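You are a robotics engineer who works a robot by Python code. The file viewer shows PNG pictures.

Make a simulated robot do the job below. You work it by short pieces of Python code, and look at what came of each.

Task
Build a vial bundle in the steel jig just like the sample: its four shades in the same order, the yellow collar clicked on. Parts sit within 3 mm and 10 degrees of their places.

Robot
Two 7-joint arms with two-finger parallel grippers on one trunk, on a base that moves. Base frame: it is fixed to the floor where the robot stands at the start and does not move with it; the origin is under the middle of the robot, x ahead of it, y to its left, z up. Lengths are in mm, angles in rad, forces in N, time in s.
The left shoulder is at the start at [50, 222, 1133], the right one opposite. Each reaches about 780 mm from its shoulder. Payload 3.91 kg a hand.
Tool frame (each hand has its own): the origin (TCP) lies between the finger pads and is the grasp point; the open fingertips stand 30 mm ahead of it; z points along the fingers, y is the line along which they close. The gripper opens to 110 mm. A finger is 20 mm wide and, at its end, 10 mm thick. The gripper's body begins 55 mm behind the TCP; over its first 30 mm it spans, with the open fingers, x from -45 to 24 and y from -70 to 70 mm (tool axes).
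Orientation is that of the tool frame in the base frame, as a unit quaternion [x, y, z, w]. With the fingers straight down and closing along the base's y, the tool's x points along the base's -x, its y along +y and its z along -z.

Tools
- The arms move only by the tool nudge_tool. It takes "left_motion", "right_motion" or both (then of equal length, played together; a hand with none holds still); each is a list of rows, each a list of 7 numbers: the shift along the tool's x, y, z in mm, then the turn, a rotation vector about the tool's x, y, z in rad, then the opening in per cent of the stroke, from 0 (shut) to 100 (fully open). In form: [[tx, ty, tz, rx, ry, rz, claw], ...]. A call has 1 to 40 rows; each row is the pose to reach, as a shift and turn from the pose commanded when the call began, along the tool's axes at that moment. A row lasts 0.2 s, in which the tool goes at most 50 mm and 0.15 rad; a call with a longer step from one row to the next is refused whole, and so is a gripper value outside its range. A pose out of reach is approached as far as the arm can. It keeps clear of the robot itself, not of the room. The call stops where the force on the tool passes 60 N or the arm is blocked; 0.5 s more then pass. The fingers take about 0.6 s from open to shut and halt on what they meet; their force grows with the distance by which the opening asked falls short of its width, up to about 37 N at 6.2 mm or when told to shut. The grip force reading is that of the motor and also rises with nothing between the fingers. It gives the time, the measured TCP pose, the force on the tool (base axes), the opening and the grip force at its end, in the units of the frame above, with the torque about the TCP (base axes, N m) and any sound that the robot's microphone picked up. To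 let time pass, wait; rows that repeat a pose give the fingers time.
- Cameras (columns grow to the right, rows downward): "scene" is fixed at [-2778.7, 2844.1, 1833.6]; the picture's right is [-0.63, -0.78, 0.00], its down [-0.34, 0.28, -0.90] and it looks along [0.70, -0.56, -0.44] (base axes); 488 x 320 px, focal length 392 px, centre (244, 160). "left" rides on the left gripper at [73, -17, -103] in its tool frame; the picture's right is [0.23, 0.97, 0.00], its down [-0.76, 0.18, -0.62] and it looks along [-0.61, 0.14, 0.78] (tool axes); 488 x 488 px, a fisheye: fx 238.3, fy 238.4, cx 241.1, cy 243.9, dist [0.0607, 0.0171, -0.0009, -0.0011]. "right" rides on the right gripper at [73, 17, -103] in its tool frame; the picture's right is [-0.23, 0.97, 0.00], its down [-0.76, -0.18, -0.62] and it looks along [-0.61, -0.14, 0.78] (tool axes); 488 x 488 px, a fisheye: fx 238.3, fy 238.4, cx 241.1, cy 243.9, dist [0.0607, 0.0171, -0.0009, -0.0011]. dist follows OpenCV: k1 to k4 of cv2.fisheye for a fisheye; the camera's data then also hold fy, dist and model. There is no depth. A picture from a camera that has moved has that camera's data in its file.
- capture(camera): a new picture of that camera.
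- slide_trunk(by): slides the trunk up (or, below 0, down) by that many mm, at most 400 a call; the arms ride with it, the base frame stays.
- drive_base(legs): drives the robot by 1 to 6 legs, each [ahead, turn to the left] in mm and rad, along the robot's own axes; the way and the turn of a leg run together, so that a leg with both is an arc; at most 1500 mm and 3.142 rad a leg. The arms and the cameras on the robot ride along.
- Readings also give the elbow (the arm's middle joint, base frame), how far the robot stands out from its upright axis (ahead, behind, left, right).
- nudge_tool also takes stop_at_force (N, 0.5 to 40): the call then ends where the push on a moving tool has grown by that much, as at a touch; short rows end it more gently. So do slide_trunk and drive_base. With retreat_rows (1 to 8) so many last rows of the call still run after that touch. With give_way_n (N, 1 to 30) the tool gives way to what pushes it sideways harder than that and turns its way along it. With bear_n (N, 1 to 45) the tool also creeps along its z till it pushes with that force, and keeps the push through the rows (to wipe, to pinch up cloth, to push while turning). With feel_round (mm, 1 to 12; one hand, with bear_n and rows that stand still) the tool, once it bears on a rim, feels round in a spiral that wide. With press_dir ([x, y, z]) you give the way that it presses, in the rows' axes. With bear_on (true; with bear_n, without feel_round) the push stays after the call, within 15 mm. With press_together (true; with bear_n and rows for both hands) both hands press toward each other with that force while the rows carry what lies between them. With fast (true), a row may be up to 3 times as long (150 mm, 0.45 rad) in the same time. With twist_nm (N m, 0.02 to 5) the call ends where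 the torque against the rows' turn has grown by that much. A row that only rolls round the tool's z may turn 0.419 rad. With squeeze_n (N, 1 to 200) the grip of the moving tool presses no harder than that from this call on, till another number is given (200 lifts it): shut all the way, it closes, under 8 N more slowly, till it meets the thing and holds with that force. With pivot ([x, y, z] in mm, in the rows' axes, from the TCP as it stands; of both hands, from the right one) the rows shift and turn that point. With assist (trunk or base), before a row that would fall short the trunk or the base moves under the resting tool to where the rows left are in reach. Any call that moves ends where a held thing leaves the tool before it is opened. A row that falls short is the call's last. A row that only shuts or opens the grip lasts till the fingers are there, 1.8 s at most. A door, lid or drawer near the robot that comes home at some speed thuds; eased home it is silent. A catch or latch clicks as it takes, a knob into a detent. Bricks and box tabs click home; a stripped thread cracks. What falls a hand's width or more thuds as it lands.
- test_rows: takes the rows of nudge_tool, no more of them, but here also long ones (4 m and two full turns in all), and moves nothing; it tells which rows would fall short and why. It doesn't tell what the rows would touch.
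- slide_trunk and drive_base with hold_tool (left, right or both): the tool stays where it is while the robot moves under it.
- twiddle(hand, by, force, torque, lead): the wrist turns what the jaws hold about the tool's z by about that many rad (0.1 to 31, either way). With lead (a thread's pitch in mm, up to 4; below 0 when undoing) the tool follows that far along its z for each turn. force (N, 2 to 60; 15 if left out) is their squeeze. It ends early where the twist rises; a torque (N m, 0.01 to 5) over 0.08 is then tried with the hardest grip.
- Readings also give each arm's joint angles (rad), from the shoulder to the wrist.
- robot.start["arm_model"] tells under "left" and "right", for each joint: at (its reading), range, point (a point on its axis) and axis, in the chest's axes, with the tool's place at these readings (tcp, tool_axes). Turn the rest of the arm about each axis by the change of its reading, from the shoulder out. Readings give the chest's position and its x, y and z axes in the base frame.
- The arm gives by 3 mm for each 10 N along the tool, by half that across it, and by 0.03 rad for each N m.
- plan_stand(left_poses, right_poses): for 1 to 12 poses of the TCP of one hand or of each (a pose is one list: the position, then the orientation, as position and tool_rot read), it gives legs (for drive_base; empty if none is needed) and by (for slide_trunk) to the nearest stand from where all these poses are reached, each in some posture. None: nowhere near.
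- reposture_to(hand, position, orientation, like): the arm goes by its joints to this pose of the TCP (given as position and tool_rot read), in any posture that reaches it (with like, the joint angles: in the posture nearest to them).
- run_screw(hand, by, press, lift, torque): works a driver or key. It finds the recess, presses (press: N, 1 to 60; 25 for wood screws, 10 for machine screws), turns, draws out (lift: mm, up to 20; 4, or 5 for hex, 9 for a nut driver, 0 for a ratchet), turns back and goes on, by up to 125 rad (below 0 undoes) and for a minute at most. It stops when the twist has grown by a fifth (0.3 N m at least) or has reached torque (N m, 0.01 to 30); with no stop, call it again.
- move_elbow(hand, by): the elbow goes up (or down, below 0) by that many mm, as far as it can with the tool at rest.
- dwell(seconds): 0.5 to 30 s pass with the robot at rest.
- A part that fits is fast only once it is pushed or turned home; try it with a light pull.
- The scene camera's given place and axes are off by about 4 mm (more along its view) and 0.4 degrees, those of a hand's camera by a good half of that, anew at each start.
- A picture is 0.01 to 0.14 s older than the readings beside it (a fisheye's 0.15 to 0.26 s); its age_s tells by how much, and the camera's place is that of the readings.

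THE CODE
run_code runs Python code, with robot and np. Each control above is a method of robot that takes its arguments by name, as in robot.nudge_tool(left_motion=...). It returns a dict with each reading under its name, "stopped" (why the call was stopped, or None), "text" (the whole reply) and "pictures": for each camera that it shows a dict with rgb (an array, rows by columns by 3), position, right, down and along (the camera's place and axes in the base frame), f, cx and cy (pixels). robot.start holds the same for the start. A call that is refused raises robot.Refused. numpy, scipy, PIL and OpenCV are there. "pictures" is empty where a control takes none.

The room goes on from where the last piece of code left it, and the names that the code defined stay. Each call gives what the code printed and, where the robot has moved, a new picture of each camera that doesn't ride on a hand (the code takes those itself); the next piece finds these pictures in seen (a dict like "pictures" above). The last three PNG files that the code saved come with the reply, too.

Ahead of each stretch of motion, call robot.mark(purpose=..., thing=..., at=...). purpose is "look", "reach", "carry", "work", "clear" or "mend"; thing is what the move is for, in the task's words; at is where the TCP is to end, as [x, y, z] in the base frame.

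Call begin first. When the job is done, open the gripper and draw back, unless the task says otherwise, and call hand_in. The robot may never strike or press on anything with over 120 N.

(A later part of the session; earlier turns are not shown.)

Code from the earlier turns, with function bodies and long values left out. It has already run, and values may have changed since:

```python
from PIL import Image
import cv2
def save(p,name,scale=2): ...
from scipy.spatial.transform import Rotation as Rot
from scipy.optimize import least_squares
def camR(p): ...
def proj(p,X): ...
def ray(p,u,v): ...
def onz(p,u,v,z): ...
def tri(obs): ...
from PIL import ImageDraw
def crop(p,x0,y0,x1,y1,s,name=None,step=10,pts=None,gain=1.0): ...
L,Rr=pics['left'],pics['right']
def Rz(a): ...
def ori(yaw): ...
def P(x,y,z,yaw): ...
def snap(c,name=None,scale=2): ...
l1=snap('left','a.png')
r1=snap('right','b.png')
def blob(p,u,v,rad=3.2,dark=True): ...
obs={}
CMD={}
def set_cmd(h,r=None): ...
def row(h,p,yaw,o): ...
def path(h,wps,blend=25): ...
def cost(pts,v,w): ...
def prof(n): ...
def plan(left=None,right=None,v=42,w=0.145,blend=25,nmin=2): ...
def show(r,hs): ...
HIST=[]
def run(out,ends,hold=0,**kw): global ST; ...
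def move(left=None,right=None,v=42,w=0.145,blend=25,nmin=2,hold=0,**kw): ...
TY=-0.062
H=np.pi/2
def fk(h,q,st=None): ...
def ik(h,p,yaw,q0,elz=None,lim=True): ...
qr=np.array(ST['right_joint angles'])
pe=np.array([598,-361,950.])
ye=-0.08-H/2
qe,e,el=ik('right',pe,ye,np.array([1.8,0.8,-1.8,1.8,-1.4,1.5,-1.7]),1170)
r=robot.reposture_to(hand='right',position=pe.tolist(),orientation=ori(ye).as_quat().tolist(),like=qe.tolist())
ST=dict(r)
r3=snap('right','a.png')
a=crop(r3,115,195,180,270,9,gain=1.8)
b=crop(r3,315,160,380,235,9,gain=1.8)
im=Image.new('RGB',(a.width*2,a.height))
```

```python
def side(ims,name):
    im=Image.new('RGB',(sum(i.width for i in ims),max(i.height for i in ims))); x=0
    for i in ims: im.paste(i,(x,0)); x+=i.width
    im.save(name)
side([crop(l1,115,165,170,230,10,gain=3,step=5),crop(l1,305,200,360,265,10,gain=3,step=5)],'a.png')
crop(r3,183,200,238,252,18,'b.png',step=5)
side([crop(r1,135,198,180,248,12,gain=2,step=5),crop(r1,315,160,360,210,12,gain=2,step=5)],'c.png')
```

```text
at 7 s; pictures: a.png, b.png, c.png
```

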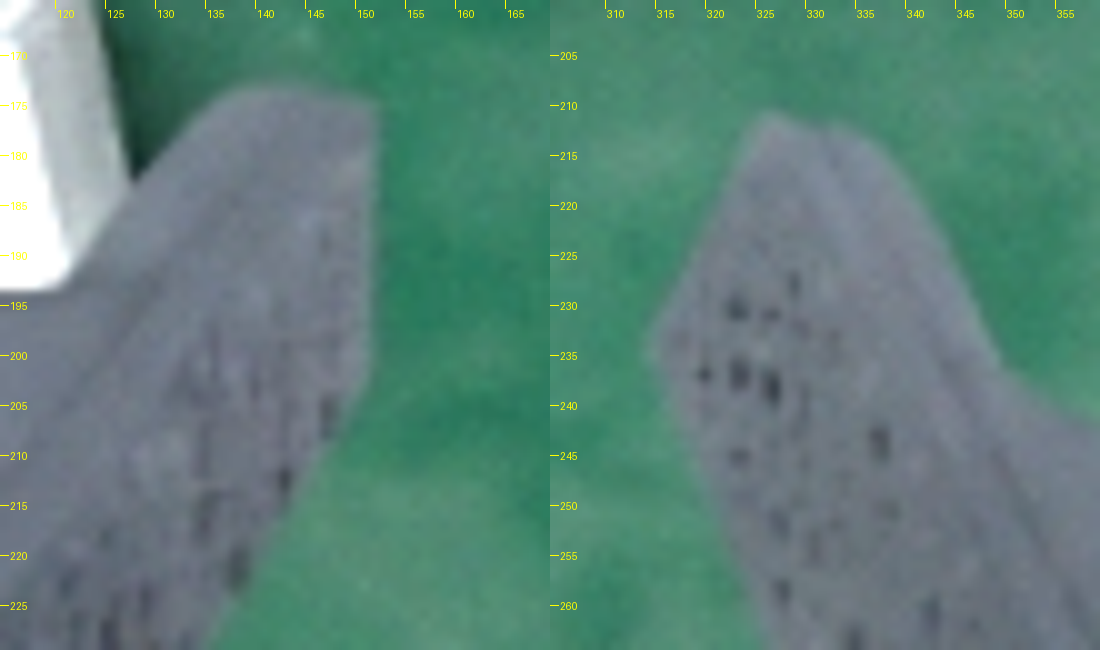

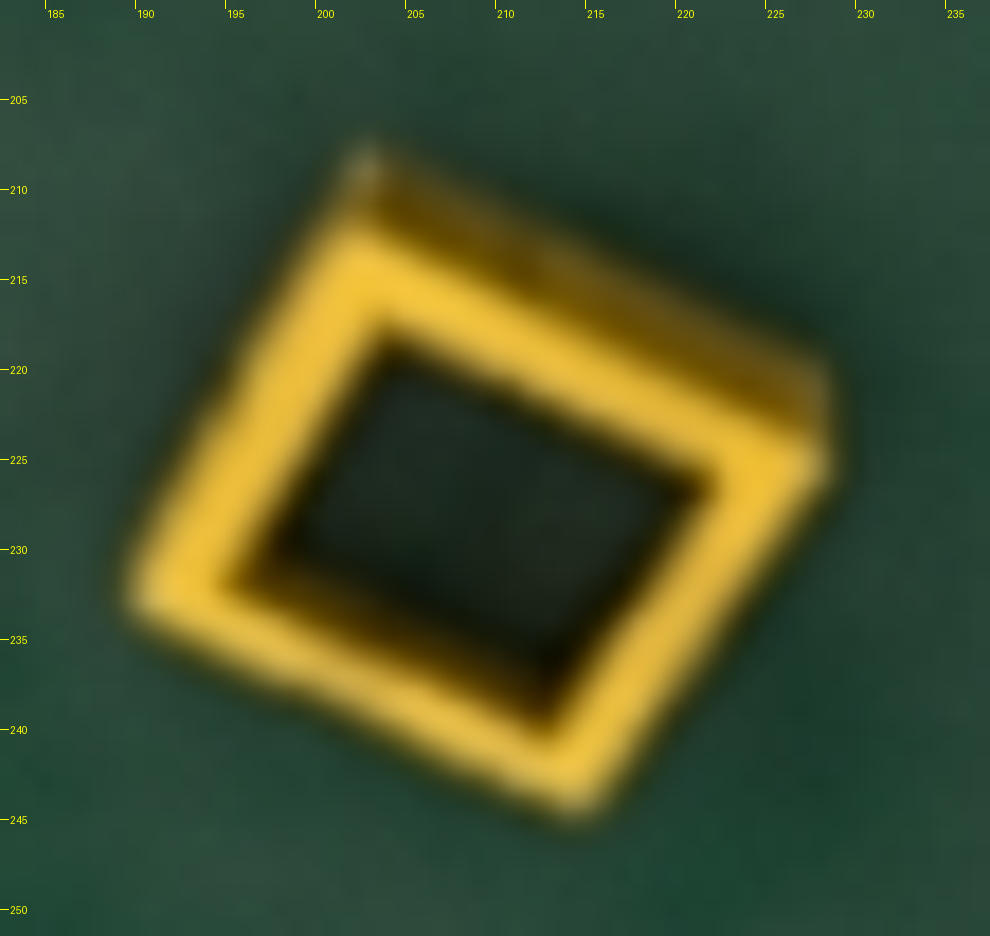

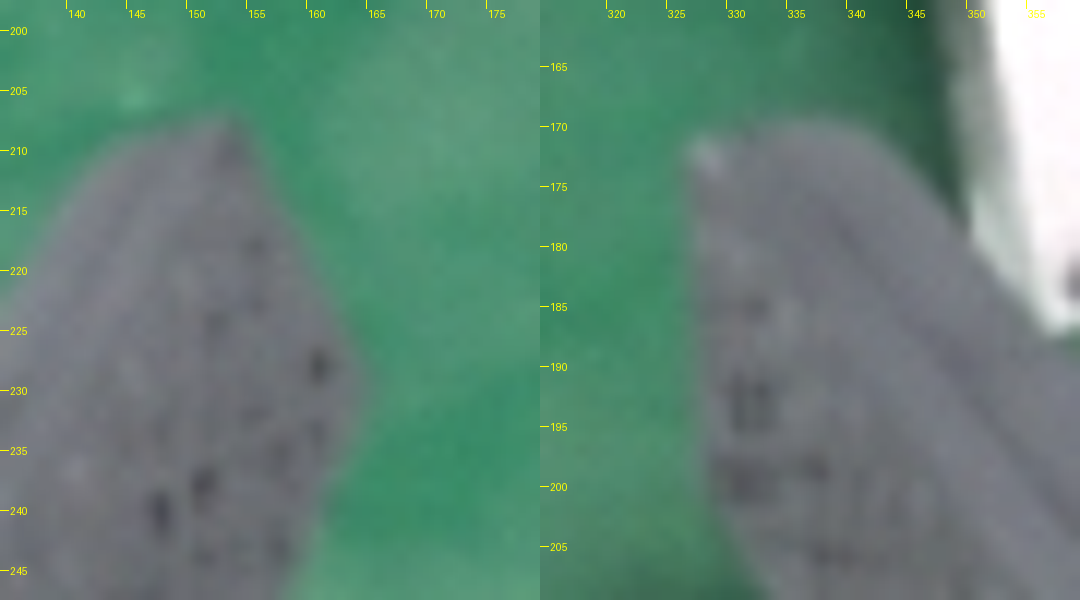

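```python
def nomM(h):
    s=1 if h=='left' else -1
    M=np.array([[0.2268*s,0.9739,0],[-0.7614,0.1772*s,-0.6236],[-0.6075,0.1414*s,0.7817]]).T
    U,_,V=np.linalg.svd(M); return np.array([73,-17.*s,-103]),U@V
VIEWS={'L0':L,'R0':Rr,'l1':l1,'r1':r1,'r3':r3}
OBS=[]  # view, landmark, u, v, sigma
def add(v,nm,uv,s=0.3): OBS.append((v,nm,float(uv[0]),float(uv[1]),s))
for v in ('L0','l1','r1'):
    for i in range(4): add(v,'js%d'%i,obs[v][i],0.25)
add('R0','js0',blob(Rr,287.8,253,2.6)); add('R0','js1',blob(Rr,315,249.3,2.6))
for i,x in enumerate([(300.3,59.8),(333.2,14.2),(375.4,52),(343,94)]): add('r3','js%d'%i,blob(r3,*x,rad=5.2),0.25)
TOBS={'right':[((1,-1),(154.3,206.7),110),((-1,-1),(165.7,230),110),((1,1),(326.5,170.8),110),((-1,1),(328,200),110)],
      'left':[((1,-1),(152.6,174.6),110),((-1,-1),(151.6,203),110),((1,1),(325.7,210.3),110),((-1,1),(314,234.3),110)]}
LM={'js0':[602,-256.5,807],'js1':[605.5,-202.5,807],'js2':[659.5,-206,807],'js3':[656,-260,807]}
def mkcam(p,mount,dv):
    t,M=nomM(p['cam']); t=t+mount[:3]; M=Rot.from_rotvec(mount[3:]).as_matrix()@M
    Rt=(Rot.from_rotvec(dv[3:])*Rot.from_quat(p['q'])).as_matrix(); T=p['tcp']+dv[:3]
    c=dict(p); c['position']=T+Rt@t; C=Rt@M; c['right'],c['down'],c['along']=C.T; c['T']=T; c['Rt']=Rt; return c
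def toolcam(h,mount):
    p=dict(L if h=='left' else Rr); p['tcp']=np.zeros(3); p['q']=np.array([0,0,0,1.]); return mkcam(p,mount,np.zeros(6))
MOUNT={'left':np.zeros(6),'right':np.zeros(6)}; DV={}; FING=np.array([10.,30.])
def ba(verbose=True):
    global FING,CAM
    vs=list(VIEWS); ls=[k for k in LM if any(o[1]==k for o in OBS)]
    x0=np.r_[MOUNT['left'],MOUNT['right'],FING,np.concatenate([DV.get(v,np.zeros(6)) for v in vs]),np.concatenate([LM[k] for k in ls])]
    byv={v:[o for o in OBS if o[0]==v] for v in vs}
    def un(x):
        return {'left':x[:6],'right':x[6:12]},x[12:14],{v:x[14+6*i:20+6*i] for i,v in enumerate(vs)},{k:x[14+6*len(vs)+3*i:17+6*len(vs)+3*i] for i,k in enumerate(ls)}
    def f(x,det=False):
        m,fg,dv,lm=un(x); r=[]; D={}
        for h in m:
            r+=list(m[h][:3]/1.8)+list(m[h][3:]/0.004)
            tc=toolcam(h,m[h]); e=proj(tc,[[sx*fg[0],sy*w/2,fg[1]] for (sx,sy),uv,w in TOBS[h]])-np.array([o[1] for o in TOBS[h]]); r+=list(e.ravel()/0.5); D[h]=e
        r+=[(fg[0]-10)/0.5,(fg[1]-30)/0.5]
        for v in vs:
            s=2.5 if v in('L0','R0') else 1
            r+=list(dv[v][:3]/(0.4*s))+list(dv[v][3:]/0.0014)
            if byv[v]:
                c=mkcam(VIEWS[v],m[VIEWS[v]['cam']],dv[v]); e=proj(c,[lm[o[1]] for o in byv[v]])-np.array([o[2:4] for o in byv[v]])
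                r+=list((e/np.array([o[4] for o in byv[v]])[:,None]).ravel()); D[v]=e
        for k in ls: r+=list((lm[k]-LM[k])/50)
        js=np.array([lm['js%d'%i] for i in range(4)]); r+=list((js[:,2]-js[:,2].mean())/0.05)
        return D if det else np.array(r)
    s=least_squares(f,x0,x_scale='jac',loss='soft_l1',f_scale=2); m,FING,dv,lm=un(s.x); MOUNT.update(m); DV.update(dv); LM.update(lm)
    CAM={v:mkcam(VIEWS[v],MOUNT[VIEWS[v]['cam']],DV[v]) for v in vs}
    sd=np.sqrt(np.diag(np.linalg.inv(s.jac.T@s.jac)))
    if verbose:
        print('cost',s.cost,'n',len(s.fun)-len(s.x),'fing',FING)
        for i,h in enumerate(m): print(h,m[h][:3],m[h][3:]*1000,'sd',sd[6*i:6*i+3],sd[6*i+3:6*i+6]*1000)
        D=f(s.x,True)
        for k in D: print(k,'rms',np.sqrt((D[k]**2).mean()).round(2),'max',np.abs(D[k]).max().round(2),dv[k][:3] if k in dv else D[k].ravel().round(1),(dv[k][3:]*1000).round(1) if k in dv else '')
        for k in ls: print(k,LM[k].round(2))
ba()
print('far',tri([(CAM['l1'],52.6,122.5),(CAM['r1'],299.7,194),(CAM['r3'],256.4,168)]))
print('right',tri([(CAM['l1'],46.6,117.5),(CAM['r1'],292.2,191.2),(CAM['r3'],242.1,171.3)]))
```

```text
cost 20.165962899708532 n 56 fing [ 9.887 29.686]
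left [-2.181  1.295  3.156] [-2.397  2.144  0.865] sd [0.457 0.487 0.661] [2.617 2.691 2.08 ]
right [-3.903 -0.287  1.658] [ 1.962 -0.49  -3.931] sd [0.447 0.473 0.656] [2.595 2.48  2.181]
left rms 0.1 max 0.15 [ 0.   0.   0.1  0.1 -0.2  0.  -0.1 -0.1] 
right rms 0.31 max 0.56 [ 0.  -0.2  0.2  0.6  0.1  0.1 -0.3 -0.5] 
L0 rms 0.44 max 1.03 [ 0.646 -0.493  0.207] [-0.4 -0.3  0.3]
R0 rms 0.06 max 0.11 [ 0.576 -0.145  0.513] [ 0.  -0.5 -0.2]
l1 rms 0.07 max 0.15 [-0.147  0.232 -0.068] [ 0.9  0.4 -0.5]
r1 rms 0.14 max 0.33 [-0.292  0.037 -0.138] [-0.   1.2  0.5]
r3 rms 0.07 max 0.13 [ 0.242 -0.164  0.093] [-0.2 -0.6 -0.3]
js0 [ 605.23 -255.33  803.99]
js1 [ 608.73 -201.33  803.98]
js2 [ 662.54 -204.76  803.99]
js3 [ 659.19 -258.59  803.98]
far (array([ 615.672, -361.851,  837.613]), [array([ 0. , -0.3]), array([-0. ,  0.1]), array([0.3, 0.2])])
right (array([ 605.278, -370.376,  839.107]), [array([-0.1, -0.1]), array([-0.1, -0.1]), array([0.6, 0.1])])
at 7 s; pictures: none, as the robot has not moved
```

```python
from scipy.spatial import ConvexHull
from scipy import ndimage as ndi
def hull_sdf(uv,Q):
    h=uv[ConvexHull(uv).vertices]; a=h; b=np.roll(h,-1,0); ab=b-a
    t=np.clip(((Q[:,None]-a)*ab).sum(2)/((ab*ab).sum(1)+1e-12),0,1)
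    d=np.linalg.norm(Q[:,None]-(a+t[...,None]*ab),axis=2).min(1)
    cr=ab[:,0]*(Q[:,None,1]-a[:,1])-ab[:,1]*(Q[:,None,0]-a[:,0])
    return np.where((cr>=0).all(1),-d,d)
def contour(g,box,thr,seed=None,up=6):
    x0,y0,x1,y1=box; a=cv2.resize(g[y0:y1,x0:x1].astype(np.float32),None,fx=up,fy=up,interpolation=cv2.INTER_CUBIC)
    m=(a>thr).astype(np.uint8); cs,_=cv2.findContours(m,cv2.RETR_EXTERNAL,cv2.CHAIN_APPROX_NONE)
    if seed is None: c=max(cs,key=cv2.contourArea)
    else: c=max(cs,key=lambda c:cv2.pointPolygonTest(c,(float((seed[0]-x0+.5)*up),float((seed[1]-y0+.5)*up)),True))
    return ((c[::up//2+1,0]+.5)/up-.5+[x0,y0])
ang=np.linspace(0,2*np.pi,12,endpoint=False); CIR=np.c_[np.cos(ang),np.sin(ang)]
def place(P_,x,y,z,yaw): return Rz(yaw).apply(P_)+[x,y,z]
def basemodel(s,rc,t,rho,hgt,rs=1.7,rt=2.2):
    a=np.linspace(0,np.pi/2,7); o=np.concatenate([np.c_[np.cos(a+k*H),np.sin(a+k*H)]*rc+(s/2-rc)*np.sqrt(2)*np.array([np.cos(k*H+H/2),np.sin(k*H+H/2)]) for k in range(4)])
    comps=[np.r_[np.c_[o,np.zeros(len(o))],np.c_[o,np.full(len(o),t)]]]
    for k in range(4):
        c=rho*np.array([np.cos(k*H),np.sin(k*H)])
        comps.append(np.concatenate([np.c_[c+CIR*r_,np.full(12,z)] for r_,z in ((rs,t),(rs,hgt-10))]))
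        comps.append(np.concatenate([np.c_[c+CIR*r_,np.full(12,z)] for r_,z in ((rs,hgt-14),(rt,hgt-10),(rt*.9,hgt-5),(rt*.4,hgt))]))
    return comps
def sil(c,comps,Q): return np.min([hull_sdf(proj(c,P_),Q) for P_ in comps],axis=0)
def overlay(c,comps,box,s,gain=1,step=10):
    im=crop(c,*box,s,gain=gain,step=step); d=ImageDraw.Draw(im)
    for P_ in comps:
        uv=proj(c,P_)
        try: h=uv[ConvexHull(uv).vertices]
        except Exception: h=uv
        h=(np.r_[h,h[:1]]-box[:2]+.5)*s; d.line([tuple(x) for x in h],fill=(255,0,0))
    return im
WB={'r3':((220,122,275,180),115),'r1':((272,155,312,202),115),'l1':((42,94,88,130),85),'L0':((5,164,44,199),85)}
CT={v:contour(VIEWS[v]['rgb'][...,0],b,t) for v,(b,t) in WB.items()}
def f(x):
    comps=[place(P_,*x[:4]) for P_ in basemodel(*x[4:11])]
    return np.concatenate([(sil(CAM[v],comps,CT[v])-x[11])*(0.3 if v=='L0' else 1) for v in CT]+[[(x[6]-3)/3,x[11]*3]])
s=least_squares(f,[605,-360,778,-0.08,33,9,3,9.5,62,1.7,2.2,0],loss='soft_l1',f_scale=.4,diff_step=None,x_scale=[1,1,1,.02,1,1,1,1,1,1,1,1])
WBX=s.x; print(WBX,np.sqrt((s.fun**2).mean()))
comps=[place(P_,*WBX[:4]) for P_ in basemodel(*WBX[4:11])]
side([overlay(CAM[v],comps,WB[v][0],9) for v in ('r3','r1','l1')],'a.png')
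print('pocket top',[onz(CAM['r3'],u,v,803).round(1) for u,v in [(311,58),(334.6,25.5),(366,52.5),(342,84.3)]])
print('jig',[onz(CAM['r3'],u,v,803).round(1) for u,v in [(289,61.3),(331,3.5),(384.3,52),(343.5,104)]])
print('pocket inner',[onz(CAM['r3'],u,v,801).round(1) for u,v in [(362.3,52.8),(340.5,81)]])
```

```text
[ 605.265 -360.778  780.06    -0.066   35.112   11.646    1.16     9.723   58.087    2.361    2.912   -0.336] 0.29471120215249
pocket top [array([ 612.8, -247.8,  803. ]), array([ 615.2, -208.9,  803. ]), array([ 655. , -210.9,  803. ]), array([ 652.5, -251.3,  803. ])]
jig [array([ 596.8, -261.7,  803. ]), array([ 601.6, -193.4,  803. ]), array([ 670.4, -197.9,  803. ]), array([ 665.4, -266.4,  803. ])]
pocket inner [array([ 652.7, -212.9,  801. ]), array([ 650. , -249.2,  801. ])]
at 7 s; pictures: a.png
```

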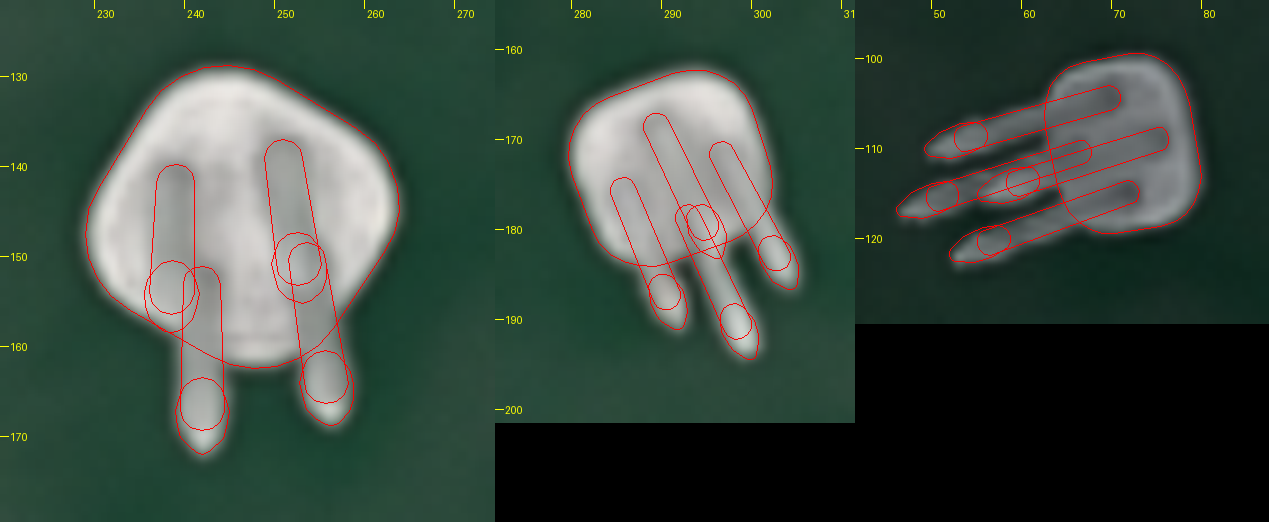

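```python
c=CAM
print('white',tri([(c['l1'],325.5,139.3),(c['L0'],207.5,254)]),tri([(c['l1'],344.3,142.7),(c['L0'],222.5,256.7),(c['R0'],445,260.3)]),tri([(c['l1'],334,150.2),(c['L0'],213.3,261.5),(c['R0'],438,266.7)]),sep='\n')
yb=WBX[3]-np.pi/4
robot.mark(purpose='reach',thing='white stem base (right hand), white vial (left hand)',at=[605.3,-360.8,838])
r=move(right=[[605.3,-360.8,885,yb,36],[605.3,-360.8,838,yb,34]],left=[[679,82,915,TY+H,40]],hold=1)
r4=snap('right','a.png'); l4=snap('left','b.png')
```

```text
white
(array([674.919,  67.617, 842.466]), [array([0.3, 0.2]), array([-0.2, -0.2])])
(array([677.588,  98.109, 841.969]), [array([-0.1, -0.3]), array([-0. ,  0.6]), array([-0.1, -0.4])])
(array([690.47 ,  81.832, 844.989]), [array([-0.3,  0.2]), array([-0.1,  0.2]), array([ 0.2, -0.3])])
t 10.1 stopped None ["left joints allow a turn about the tool's z of: [2.618, -3.316]", "right joints allow a turn about the tool's z of: [4.538, -1.222]"]
left pos [680.1, 82.0, 915.3] err [1.1 0.  0.3] [ 0.     0.003 -0.   ] F [0.3, -0.4, 0.6] T [-0.02, -0.04, -0.01] w 44.2 0.0 j [1.588, 0.927, -1.686, 1.927, -1.595, 1.473, -0.384]
right pos [606.9, -361.7, 837.5] err [ 1.6 -0.9 -0.5] [-0.     0.004  0.004] F [-0.2, -0.2, -0.1] T [-0.01, 0.03, 0.01] w 37.3 0.1 j [1.557, 0.819, -1.895, 1.696, -1.623, 1.243, -1.656]
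at 10 s; pictures: scene, a.png, b.png
```

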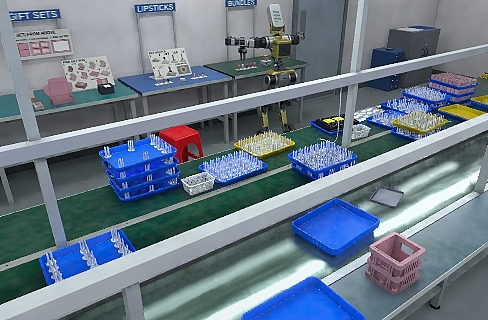

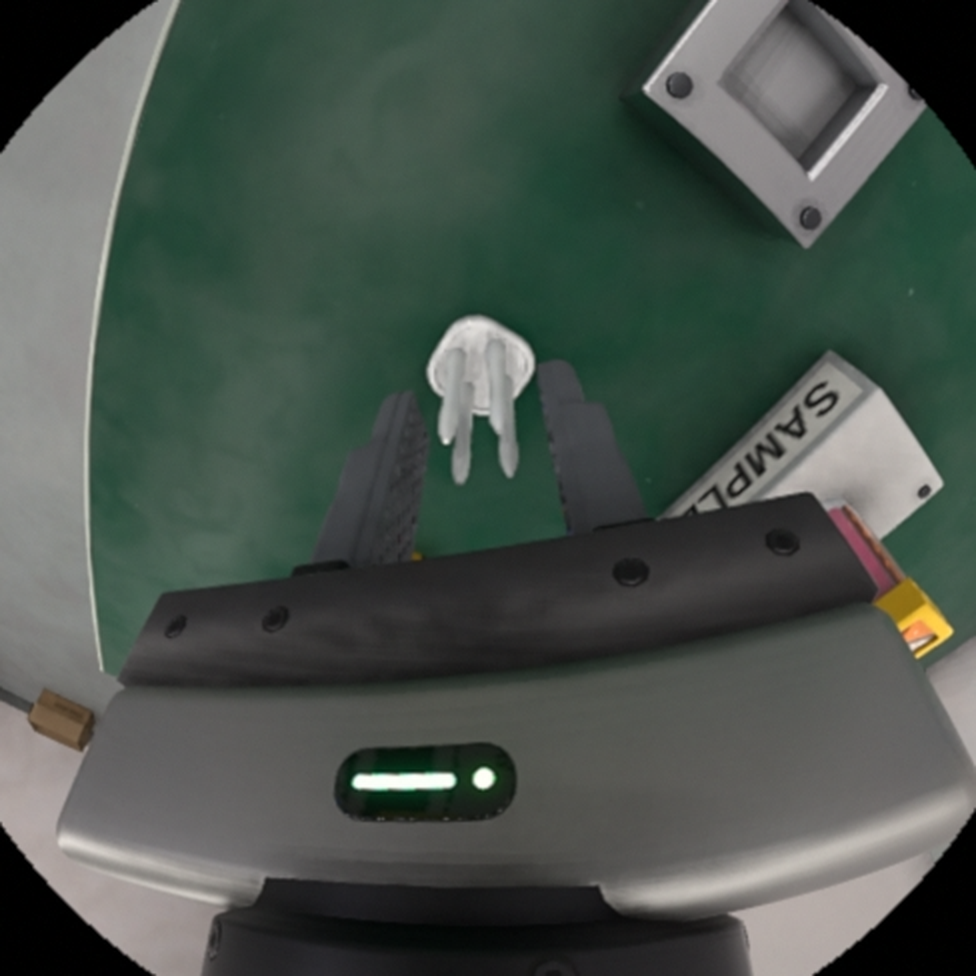

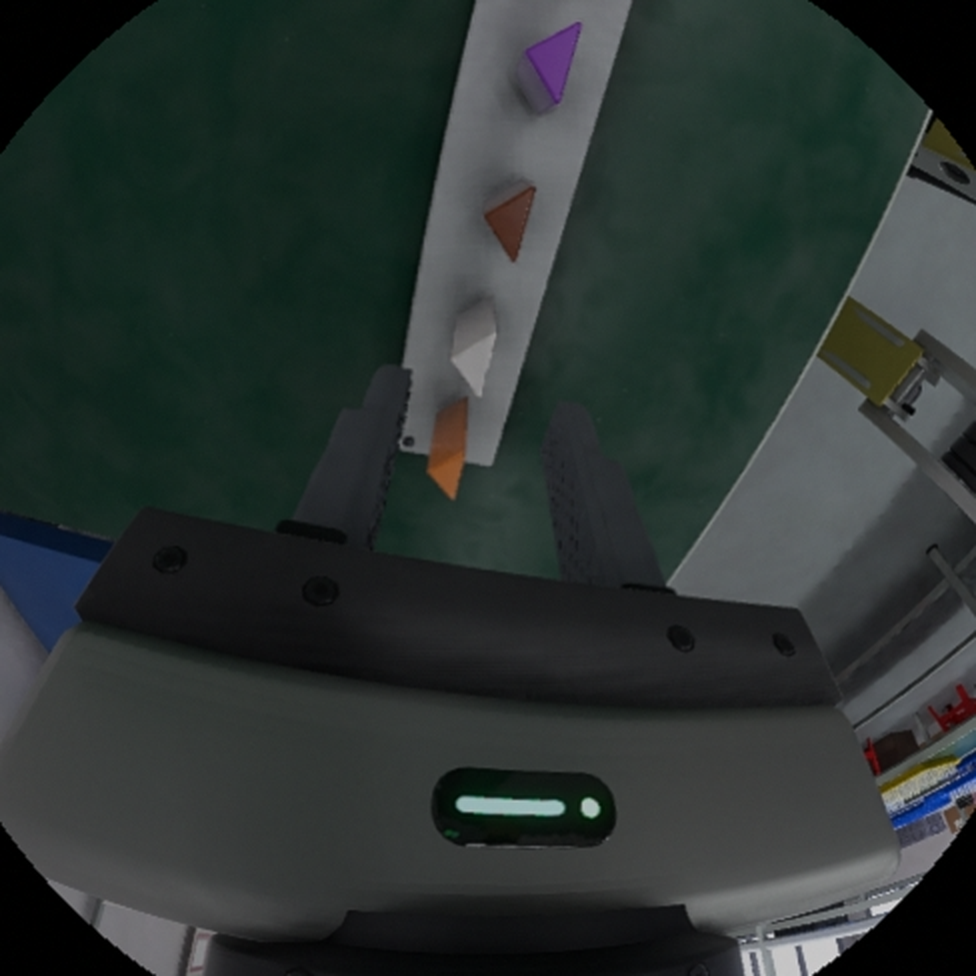

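```python
crop(r4,190,150,300,255,10,'a.png',step=5,gain=1.1)
crop(r4,305,0,470,130,7,'b.png')
VIEWS['r4']=r4
add('r4','js0',blob(r4,339.5,42.5,rad=8.5),0.5); add('r4','js3',blob(r4,405,108.5,rad=7.5),0.5)
ba()
c4=CAM['r4']
comps=[place(P_,*WBX[:4]) for P_ in basemodel(*WBX[4:11])]
overlay(c4,comps,(190,150,300,255),9).save('c.png')
print(c4['T'], c4['Rt'].T@(np.r_[WBX[:2],820]-c4['T']))
```

```text
cost 21.930954926024512 n 60 fing [ 9.895 29.679]
left [-2.02   1.274  3.276] [-2.375  0.683  0.569] sd [0.437 0.473 0.658] [2.502 2.493 2.051]
right [-3.609 -0.13   1.764] [ 2.781 -2.474 -3.393] sd [0.413 0.416 0.657] [2.27  2.18  2.112]
left rms 0.08 max 0.13 [ 0.  -0.   0.1  0.1 -0.1  0.  -0.1 -0.1] 
right rms 0.32 max 0.57 [ 0.1 -0.1  0.3  0.6  0.1  0.1 -0.4 -0.5] 
L0 rms 0.44 max 1.06 [ 0.539 -0.52   0.144] [-0.4 -0.2  0.2]
R0 rms 0.04 max 0.08 [ 0.382 -0.252  0.319] [-0.1 -0.3 -0.2]
l1 rms 0.07 max 0.15 [-0.069  0.198 -0.051] [ 0.8  0.2 -0.4]
r1 rms 0.14 max 0.34 [-0.264 -0.041 -0.159] [-0.3  1.1  0.4]
r3 rms 0.08 max 0.13 [ 0.59  -0.328  0.139] [-0.4 -1.1 -0.7]
r4 rms 0.14 max 0.21 [-0.322  0.291 -0.003] [0.1 0.1 0.5]
js0 [ 605.91 -255.72  803.63]
js1 [ 609.38 -201.68  803.62]
js2 [ 663.25 -205.13  803.63]
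js3 [ 659.9  -259.02  803.63]
[ 606.578 -361.409  837.497] [ 1.291 -0.504 17.502]
at 10 s; pictures: a.png, b.png, c.png
```

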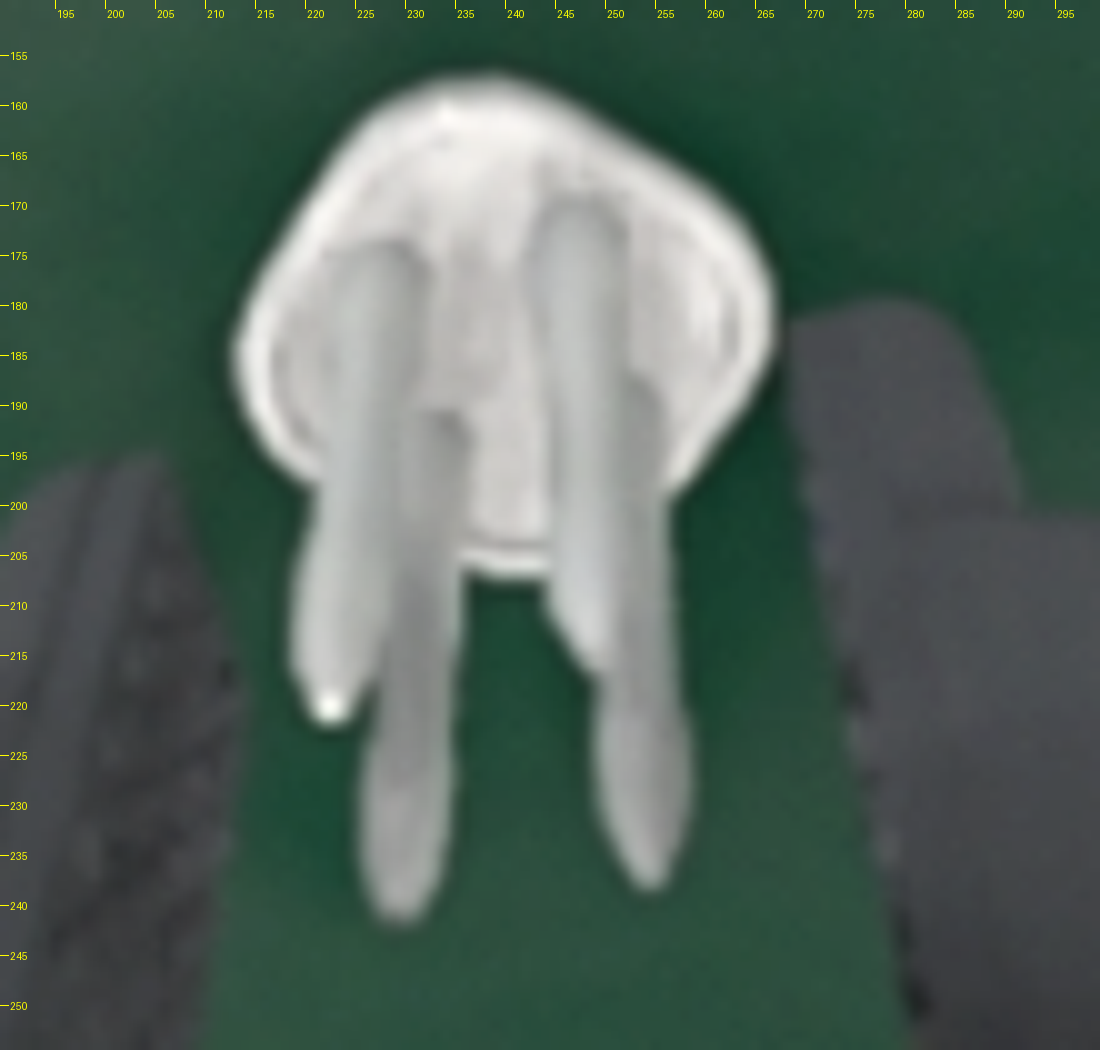

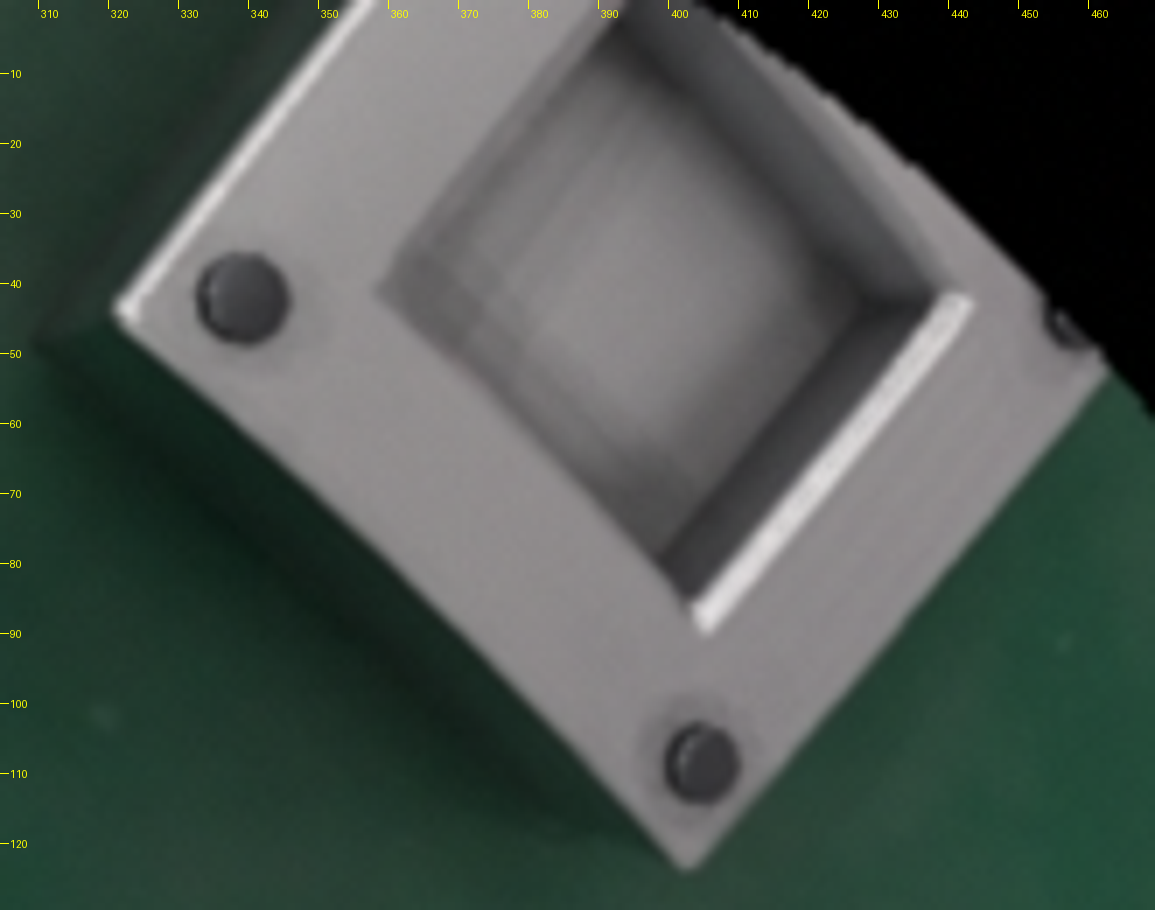

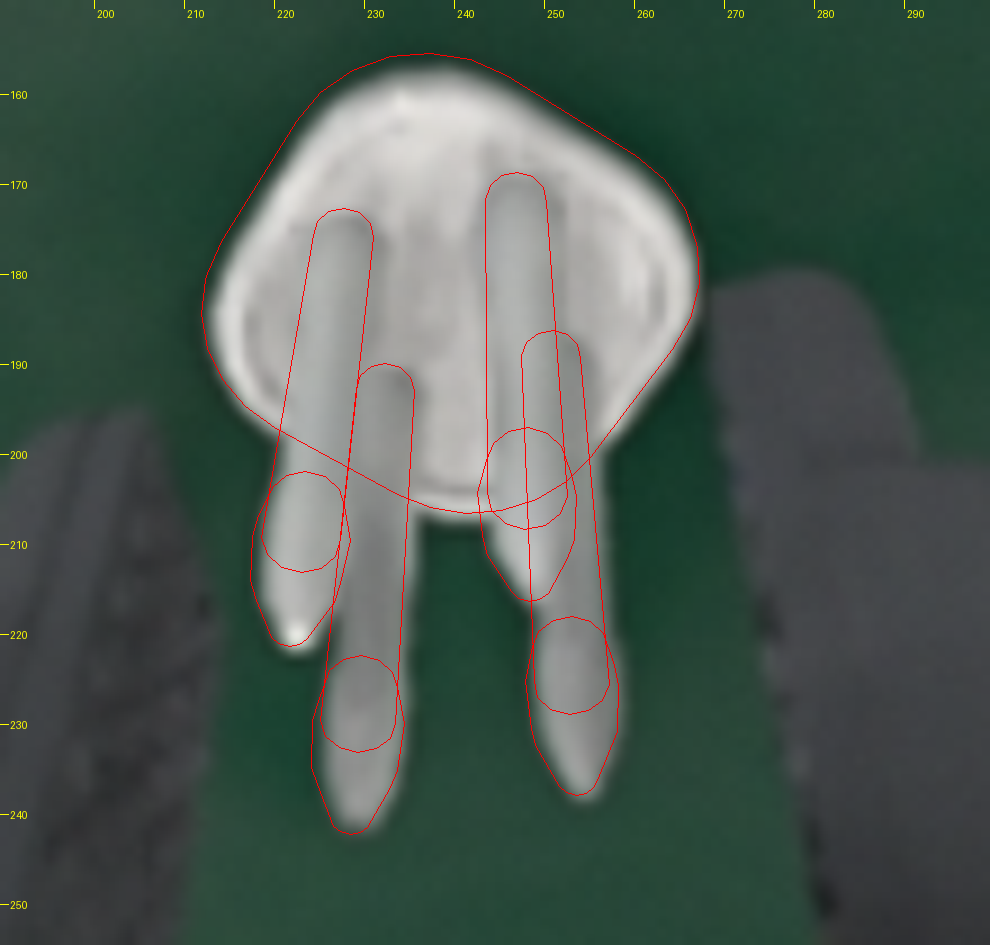

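```python
WB['r4']=((205,150,275,250),108)
CT['r4']=contour(r4['rgb'][...,0],*WB['r4'])
def f(x):
    comps=[place(P_,*x[:4]) for P_ in basemodel(*x[4:11])]
    return np.concatenate([(sil(CAM[v],comps,CT[v])-x[11])*(0.3 if v=='L0' else 1) for v in CT]+[[(x[6]-3)/3,x[11]*3]])
s=least_squares(f,WBX,loss='soft_l1',f_scale=.4,x_scale=[1,1,1,.02,1,1,1,1,1,1,1,1]); WBX=s.x; print(WBX,np.sqrt((s.fun**2).mean()))
print('in tool',c4['Rt'].T@(WBX[:3]-c4['T']))
for z in (803,802,801): print(z,[onz(c4,u,v,z).round(1) for u,v in [(358,41),(444,42.5),(405.3,90.3),(320.5,43.5),(402.8,124.5)]])
print([onz(c4,438.5,41.3,z).round(1) for z in (801,800)],[onz(c4,427.5,44.5,z).round(1) for z in (794,792,790,788,786)])
robot.mark(purpose='reach',thing='white stem base',at=[605.3,-360.8,838])
def grip(h,o,n=1,**kw):
    c=CMD[h]; e=np.r_[c['p'],c['yaw'],o]
    return run({h+'_motion':[[0,0,0,0,0,0,o]]*n},{h:e},**kw)
r=grip('right',0,squeeze_n=15)
r5=snap('right'); crop(r5,190,150,300,255,10,'a.png',step=5,gain=1.1)
```

```text
[ 605.904 -361.341  780.383   -0.051   34.315   11.461    1.47     9.711   56.917    2.114    2.427   -0.072] 0.3267869492987997
in tool [ 0.328 -0.261 57.116]
803 [array([ 613.7, -248.4,  803. ]), array([ 655.5, -211.6,  803. ]), array([ 653.2, -250.6,  803. ]), array([ 598.2, -261.9,  803. ]), array([ 666.1, -266.5,  803. ])]
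802 [array([ 614. , -248.1,  802. ]), array([ 656.1, -211. ,  802. ]), array([ 653.8, -250.3,  802. ]), array([ 598.4, -261.6,  802. ]), array([ 666.7, -266.2,  802. ])]
801 [array([ 614.3, -247.7,  801. ]), array([ 656.7, -210.3,  801. ]), array([ 654.4, -249.9,  801. ]), array([ 598.6, -261.3,  801. ]), array([ 667.4, -266. ,  801. ])]
[array([ 653.3, -212.8,  801. ]), array([ 653.8, -212.1,  800. ])] [array([ 652.5, -215.8,  794. ]), array([ 653.6, -214.7,  792. ]), array([ 654.6, -213.5,  790. ]), array([ 655.7, -212.4,  788. ]), array([ 656.8, -211.3,  786. ])]
t 11.4 stopped None ["right joints allow a turn about the tool's z of: [4.538, -1.222]"]
right pos [606.8, -361.7, 837.4] err [ 1.5 -0.9 -0.6] [-0.     0.004  0.004] F [0.3, 0.1, -0.1] T [0.0, 0.01, 0.05] w 18.4 14.3 j [1.557, 0.819, -1.895, 1.696, -1.623, 1.243, -1.656]
at 11 s; pictures: scene, a.png
```

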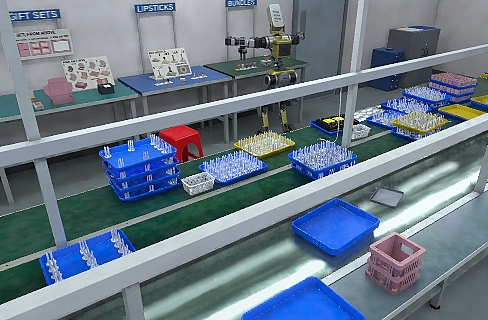

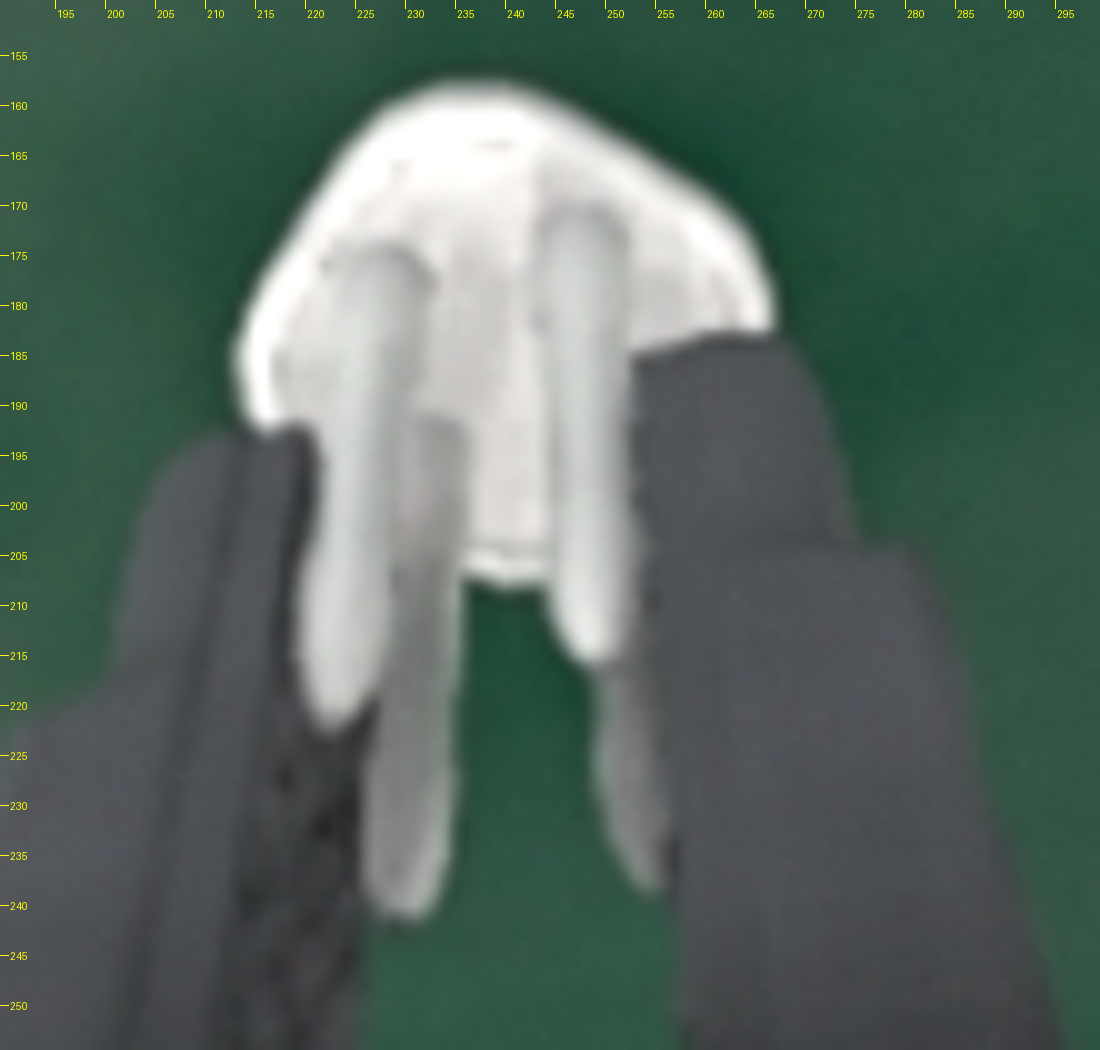

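```python
def jig():
    js=np.array([LM['js%d'%i] for i in range(4)]); c=js.mean(0); d=(js[2]+js[3]-js[0]-js[1]); e=(js[1]+js[2]-js[0]-js[3])
    return c,(np.arctan2(d[1],d[0])+np.arctan2(-e[0],e[1]))/2
JC,JY=jig(); print(JC,JY)
yb=JY-np.pi/4-0.003
tg=np.r_[JC[:2]-[0.8,-0.5],868]
robot.mark(purpose='carry',thing='white stem base into the steel jig',at=[JC[0],JC[1],850])
r=move(right=[[605.3,-360.8,890,yb,0],[tg[0],tg[1],890,yb,0],[tg[0],tg[1],868,yb,0]],v=32,blend=[30,18],hold=1)
r6=snap('right'); crop(r6,160,110,320,260,7,'a.png')
```

```text
[ 634.61  -230.389  803.629] -0.06278122341703937
t 13.5 stopped None ["right joints allow a turn about the tool's z of: [4.363, -1.571]"]
right pos [634.2, -228.1, 868.0] err [0.39  1.789 0.   ] [0.003 0.003 0.004] F [-0.9, 0.4, -0.5] T [-0.01, -0.01, 0.01] w 18.4 14.1 j [1.604, 0.478, -1.855, 1.66, -1.564, 1.297, -1.367]
at 14 s; pictures: scene, a.png
```

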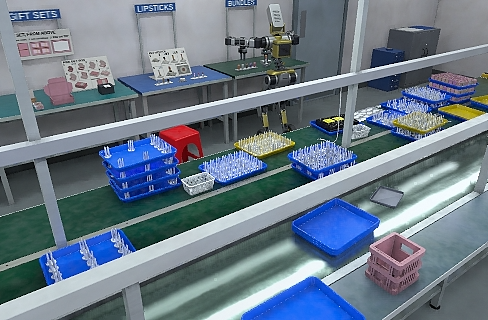

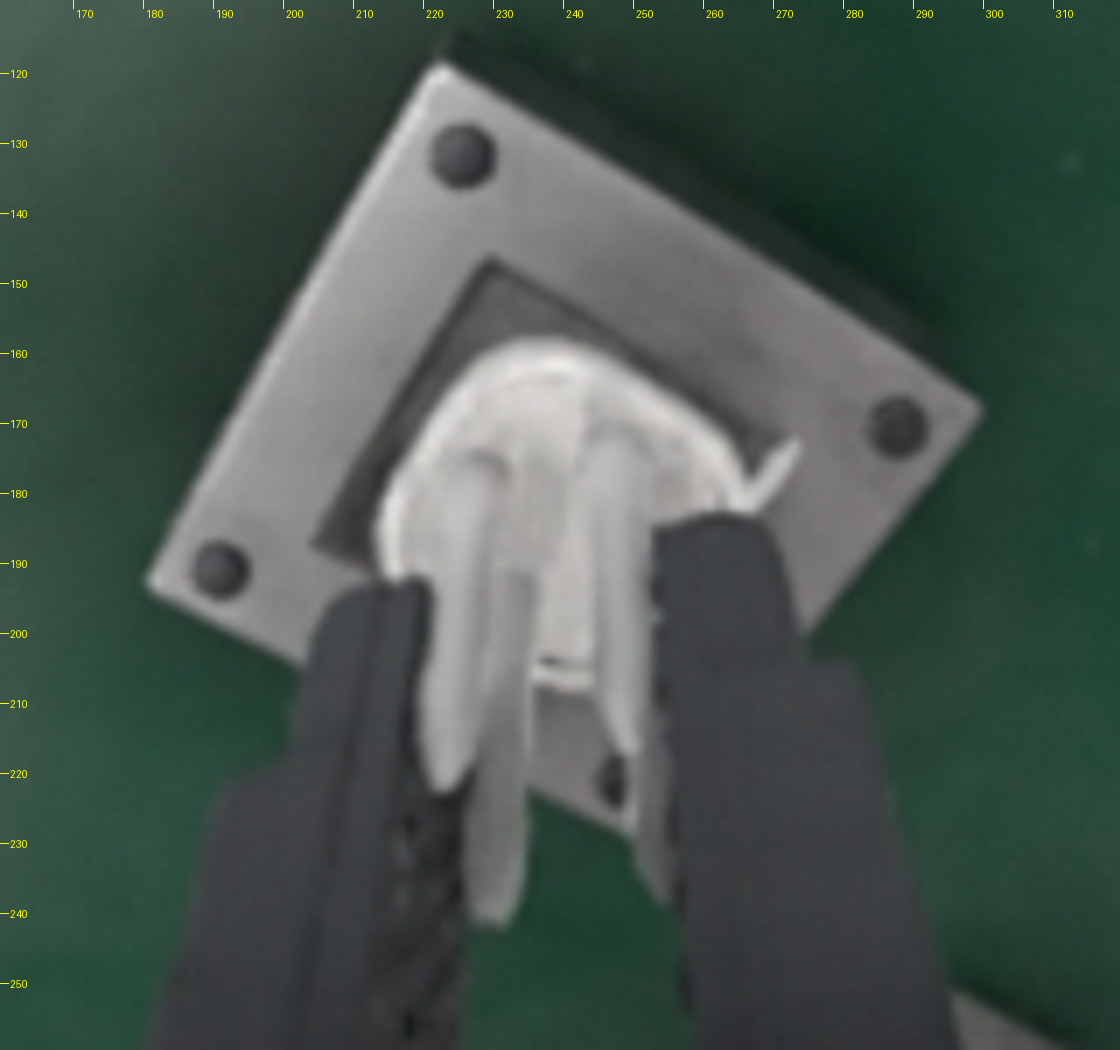

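```python
VIEWS['r6']=r6
for i,x in enumerate([(191,191),(225.7,132),(287.8,170.7)]): add('r6','js%d'%i,blob(r6,*x,rad=6.3),0.25)
ba(); JC,JY=jig(); print(JC,JY)
c6=CAM['r6']; print('T',c6['T'])
for z in (803,802): 
    q=np.array([onz(c6,u,v,z) for u,v in [(180,193),(222.5,117.7),(300.5,167.7),(203.7,187.5),(229.7,146),(274.3,172.3)]]); print(z,q.round(1), (q[0]+q[2])/2,(q[3]+q[5])/2)
hold_t=c4['Rt'].T@(WBX[:3]-c4['T'])+[0,0.1,0]
B=c6['T']+c6['Rt']@hold_t; print('held base at',B,'need',JC-B)
print(c6['Rt'])
```

```text
cost 30.95768010102516 n 66 fing [ 9.888 29.681]
left [-2.25   1.036  3.258] [-3.834  2.236  0.195] sd [0.434 0.419 0.652] [2.092 2.406 2.   ]
right [-3.668  0.272  1.753] [ 5.883 -2.016 -4.473] sd [0.409 0.399 0.655] [2.183 2.141 1.932]
left rms 0.08 max 0.15 [ 0.   0.   0.1  0.1 -0.1  0.  -0.1 -0.1] 
right rms 0.28 max 0.42 [ 0.  -0.3  0.2  0.3  0.   0.3 -0.4 -0.3] 
L0 rms 0.5 max 1.21 [ 0.401 -0.525  0.059] [-0.4 -0.1  0.2]
R0 rms 0.06 max 0.08 [-0.03  -0.038 -0.073] [-0.  0. -0.]
l1 rms 0.08 max 0.16 [-0.1    0.215 -0.108] [ 1.   0.3 -0.3]
r1 rms 0.13 max 0.32 [-0.328  0.036 -0.192] [-0.2  1.5  0.6]
r3 rms 0.12 max 0.19 [ 0.629 -0.302 -0.094] [-0.9 -0.9 -0.6]
r4 rms 0.18 max 0.23 [-0.627  0.074 -0.208] [-0.2  0.3  0.7]
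r6 rms 0.23 max 0.39 [0.38  0.053 0.874] [-0.  -0.3 -0.2]
js0 [ 605.8  -255.61  802.14]
js1 [ 609.23 -201.69  802.14]
js2 [ 662.82 -205.06  802.14]
js3 [ 659.93 -258.99  802.14]
[ 634.442 -230.337  802.14 ] -0.060501814183040445
T [ 634.58  -228.047  868.874]
803 [[ 598.1 -260.7  803. ]
 [ 602.3 -193.9  803. ]
 [ 668.8 -197.9  803. ]
 [ 613.  -247.7  803. ]
 [ 615.8 -209.3  803. ]
 [ 653.9 -211.   803. ]] [ 633.45  -229.313  803.   ] [ 633.472 -229.342  803.   ]
802 [[ 598.  -261.3  802. ]
 [ 602.3 -194.1  802. ]
 [ 669.2 -198.1  802. ]
 [ 613.1 -248.2  802. ]
 [ 615.9 -209.6  802. ]
 [ 654.2 -211.3  802. ]] [ 633.638 -229.697  802.   ] [ 633.661 -229.726  802.   ]
held base at [ 634.101 -227.711  811.76 ] need [ 0.34  -2.626 -9.621]
[[-0.662  0.749 -0.002]
 [ 0.749  0.662  0.003]
 [ 0.004  0.    -1.   ]]
at 14 s; pictures: none, as the robot has not moved
```

```python
p0=CMD['right']['p']; t1=p0+[0.1,-2.3,0]
robot.mark(purpose='carry',thing='white stem base into the steel jig',at=[634,-230.3,848])
r=move(right=[[t1[0],t1[1],863,yb,0],[t1[0],t1[1],843,yb,0]],v=3,blend=2,stop_at_force=3)
r7=snap('right'); crop(r7,160,110,320,260,7,'a.png')
```

```text
t 15.8 stopped stopped in row 9 (right hand): the force on the tool changed by as much as was asked; the commanded pose now lies on the row's line, as far along as the tool got ["right joints allow a turn about the tool's z of: [4.363, -1.571]", "stopped in row 9 (right hand): the force on the tool changed by as much as was asked; the commanded pose now lies on the row's line, as far along as the tool got"]
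right pos [635.6, -232.7, 850.9] err [0. 0. 0.] [0.004 0.    0.004] F [0.3, 0.9, 0.6] T [0.02, 0.02, 0.02] w 18.4 13.9 j [1.573, 0.478, -1.869, 1.642, -1.588, 1.271, -1.377]
at 16 s; pictures: scene, a.png
```

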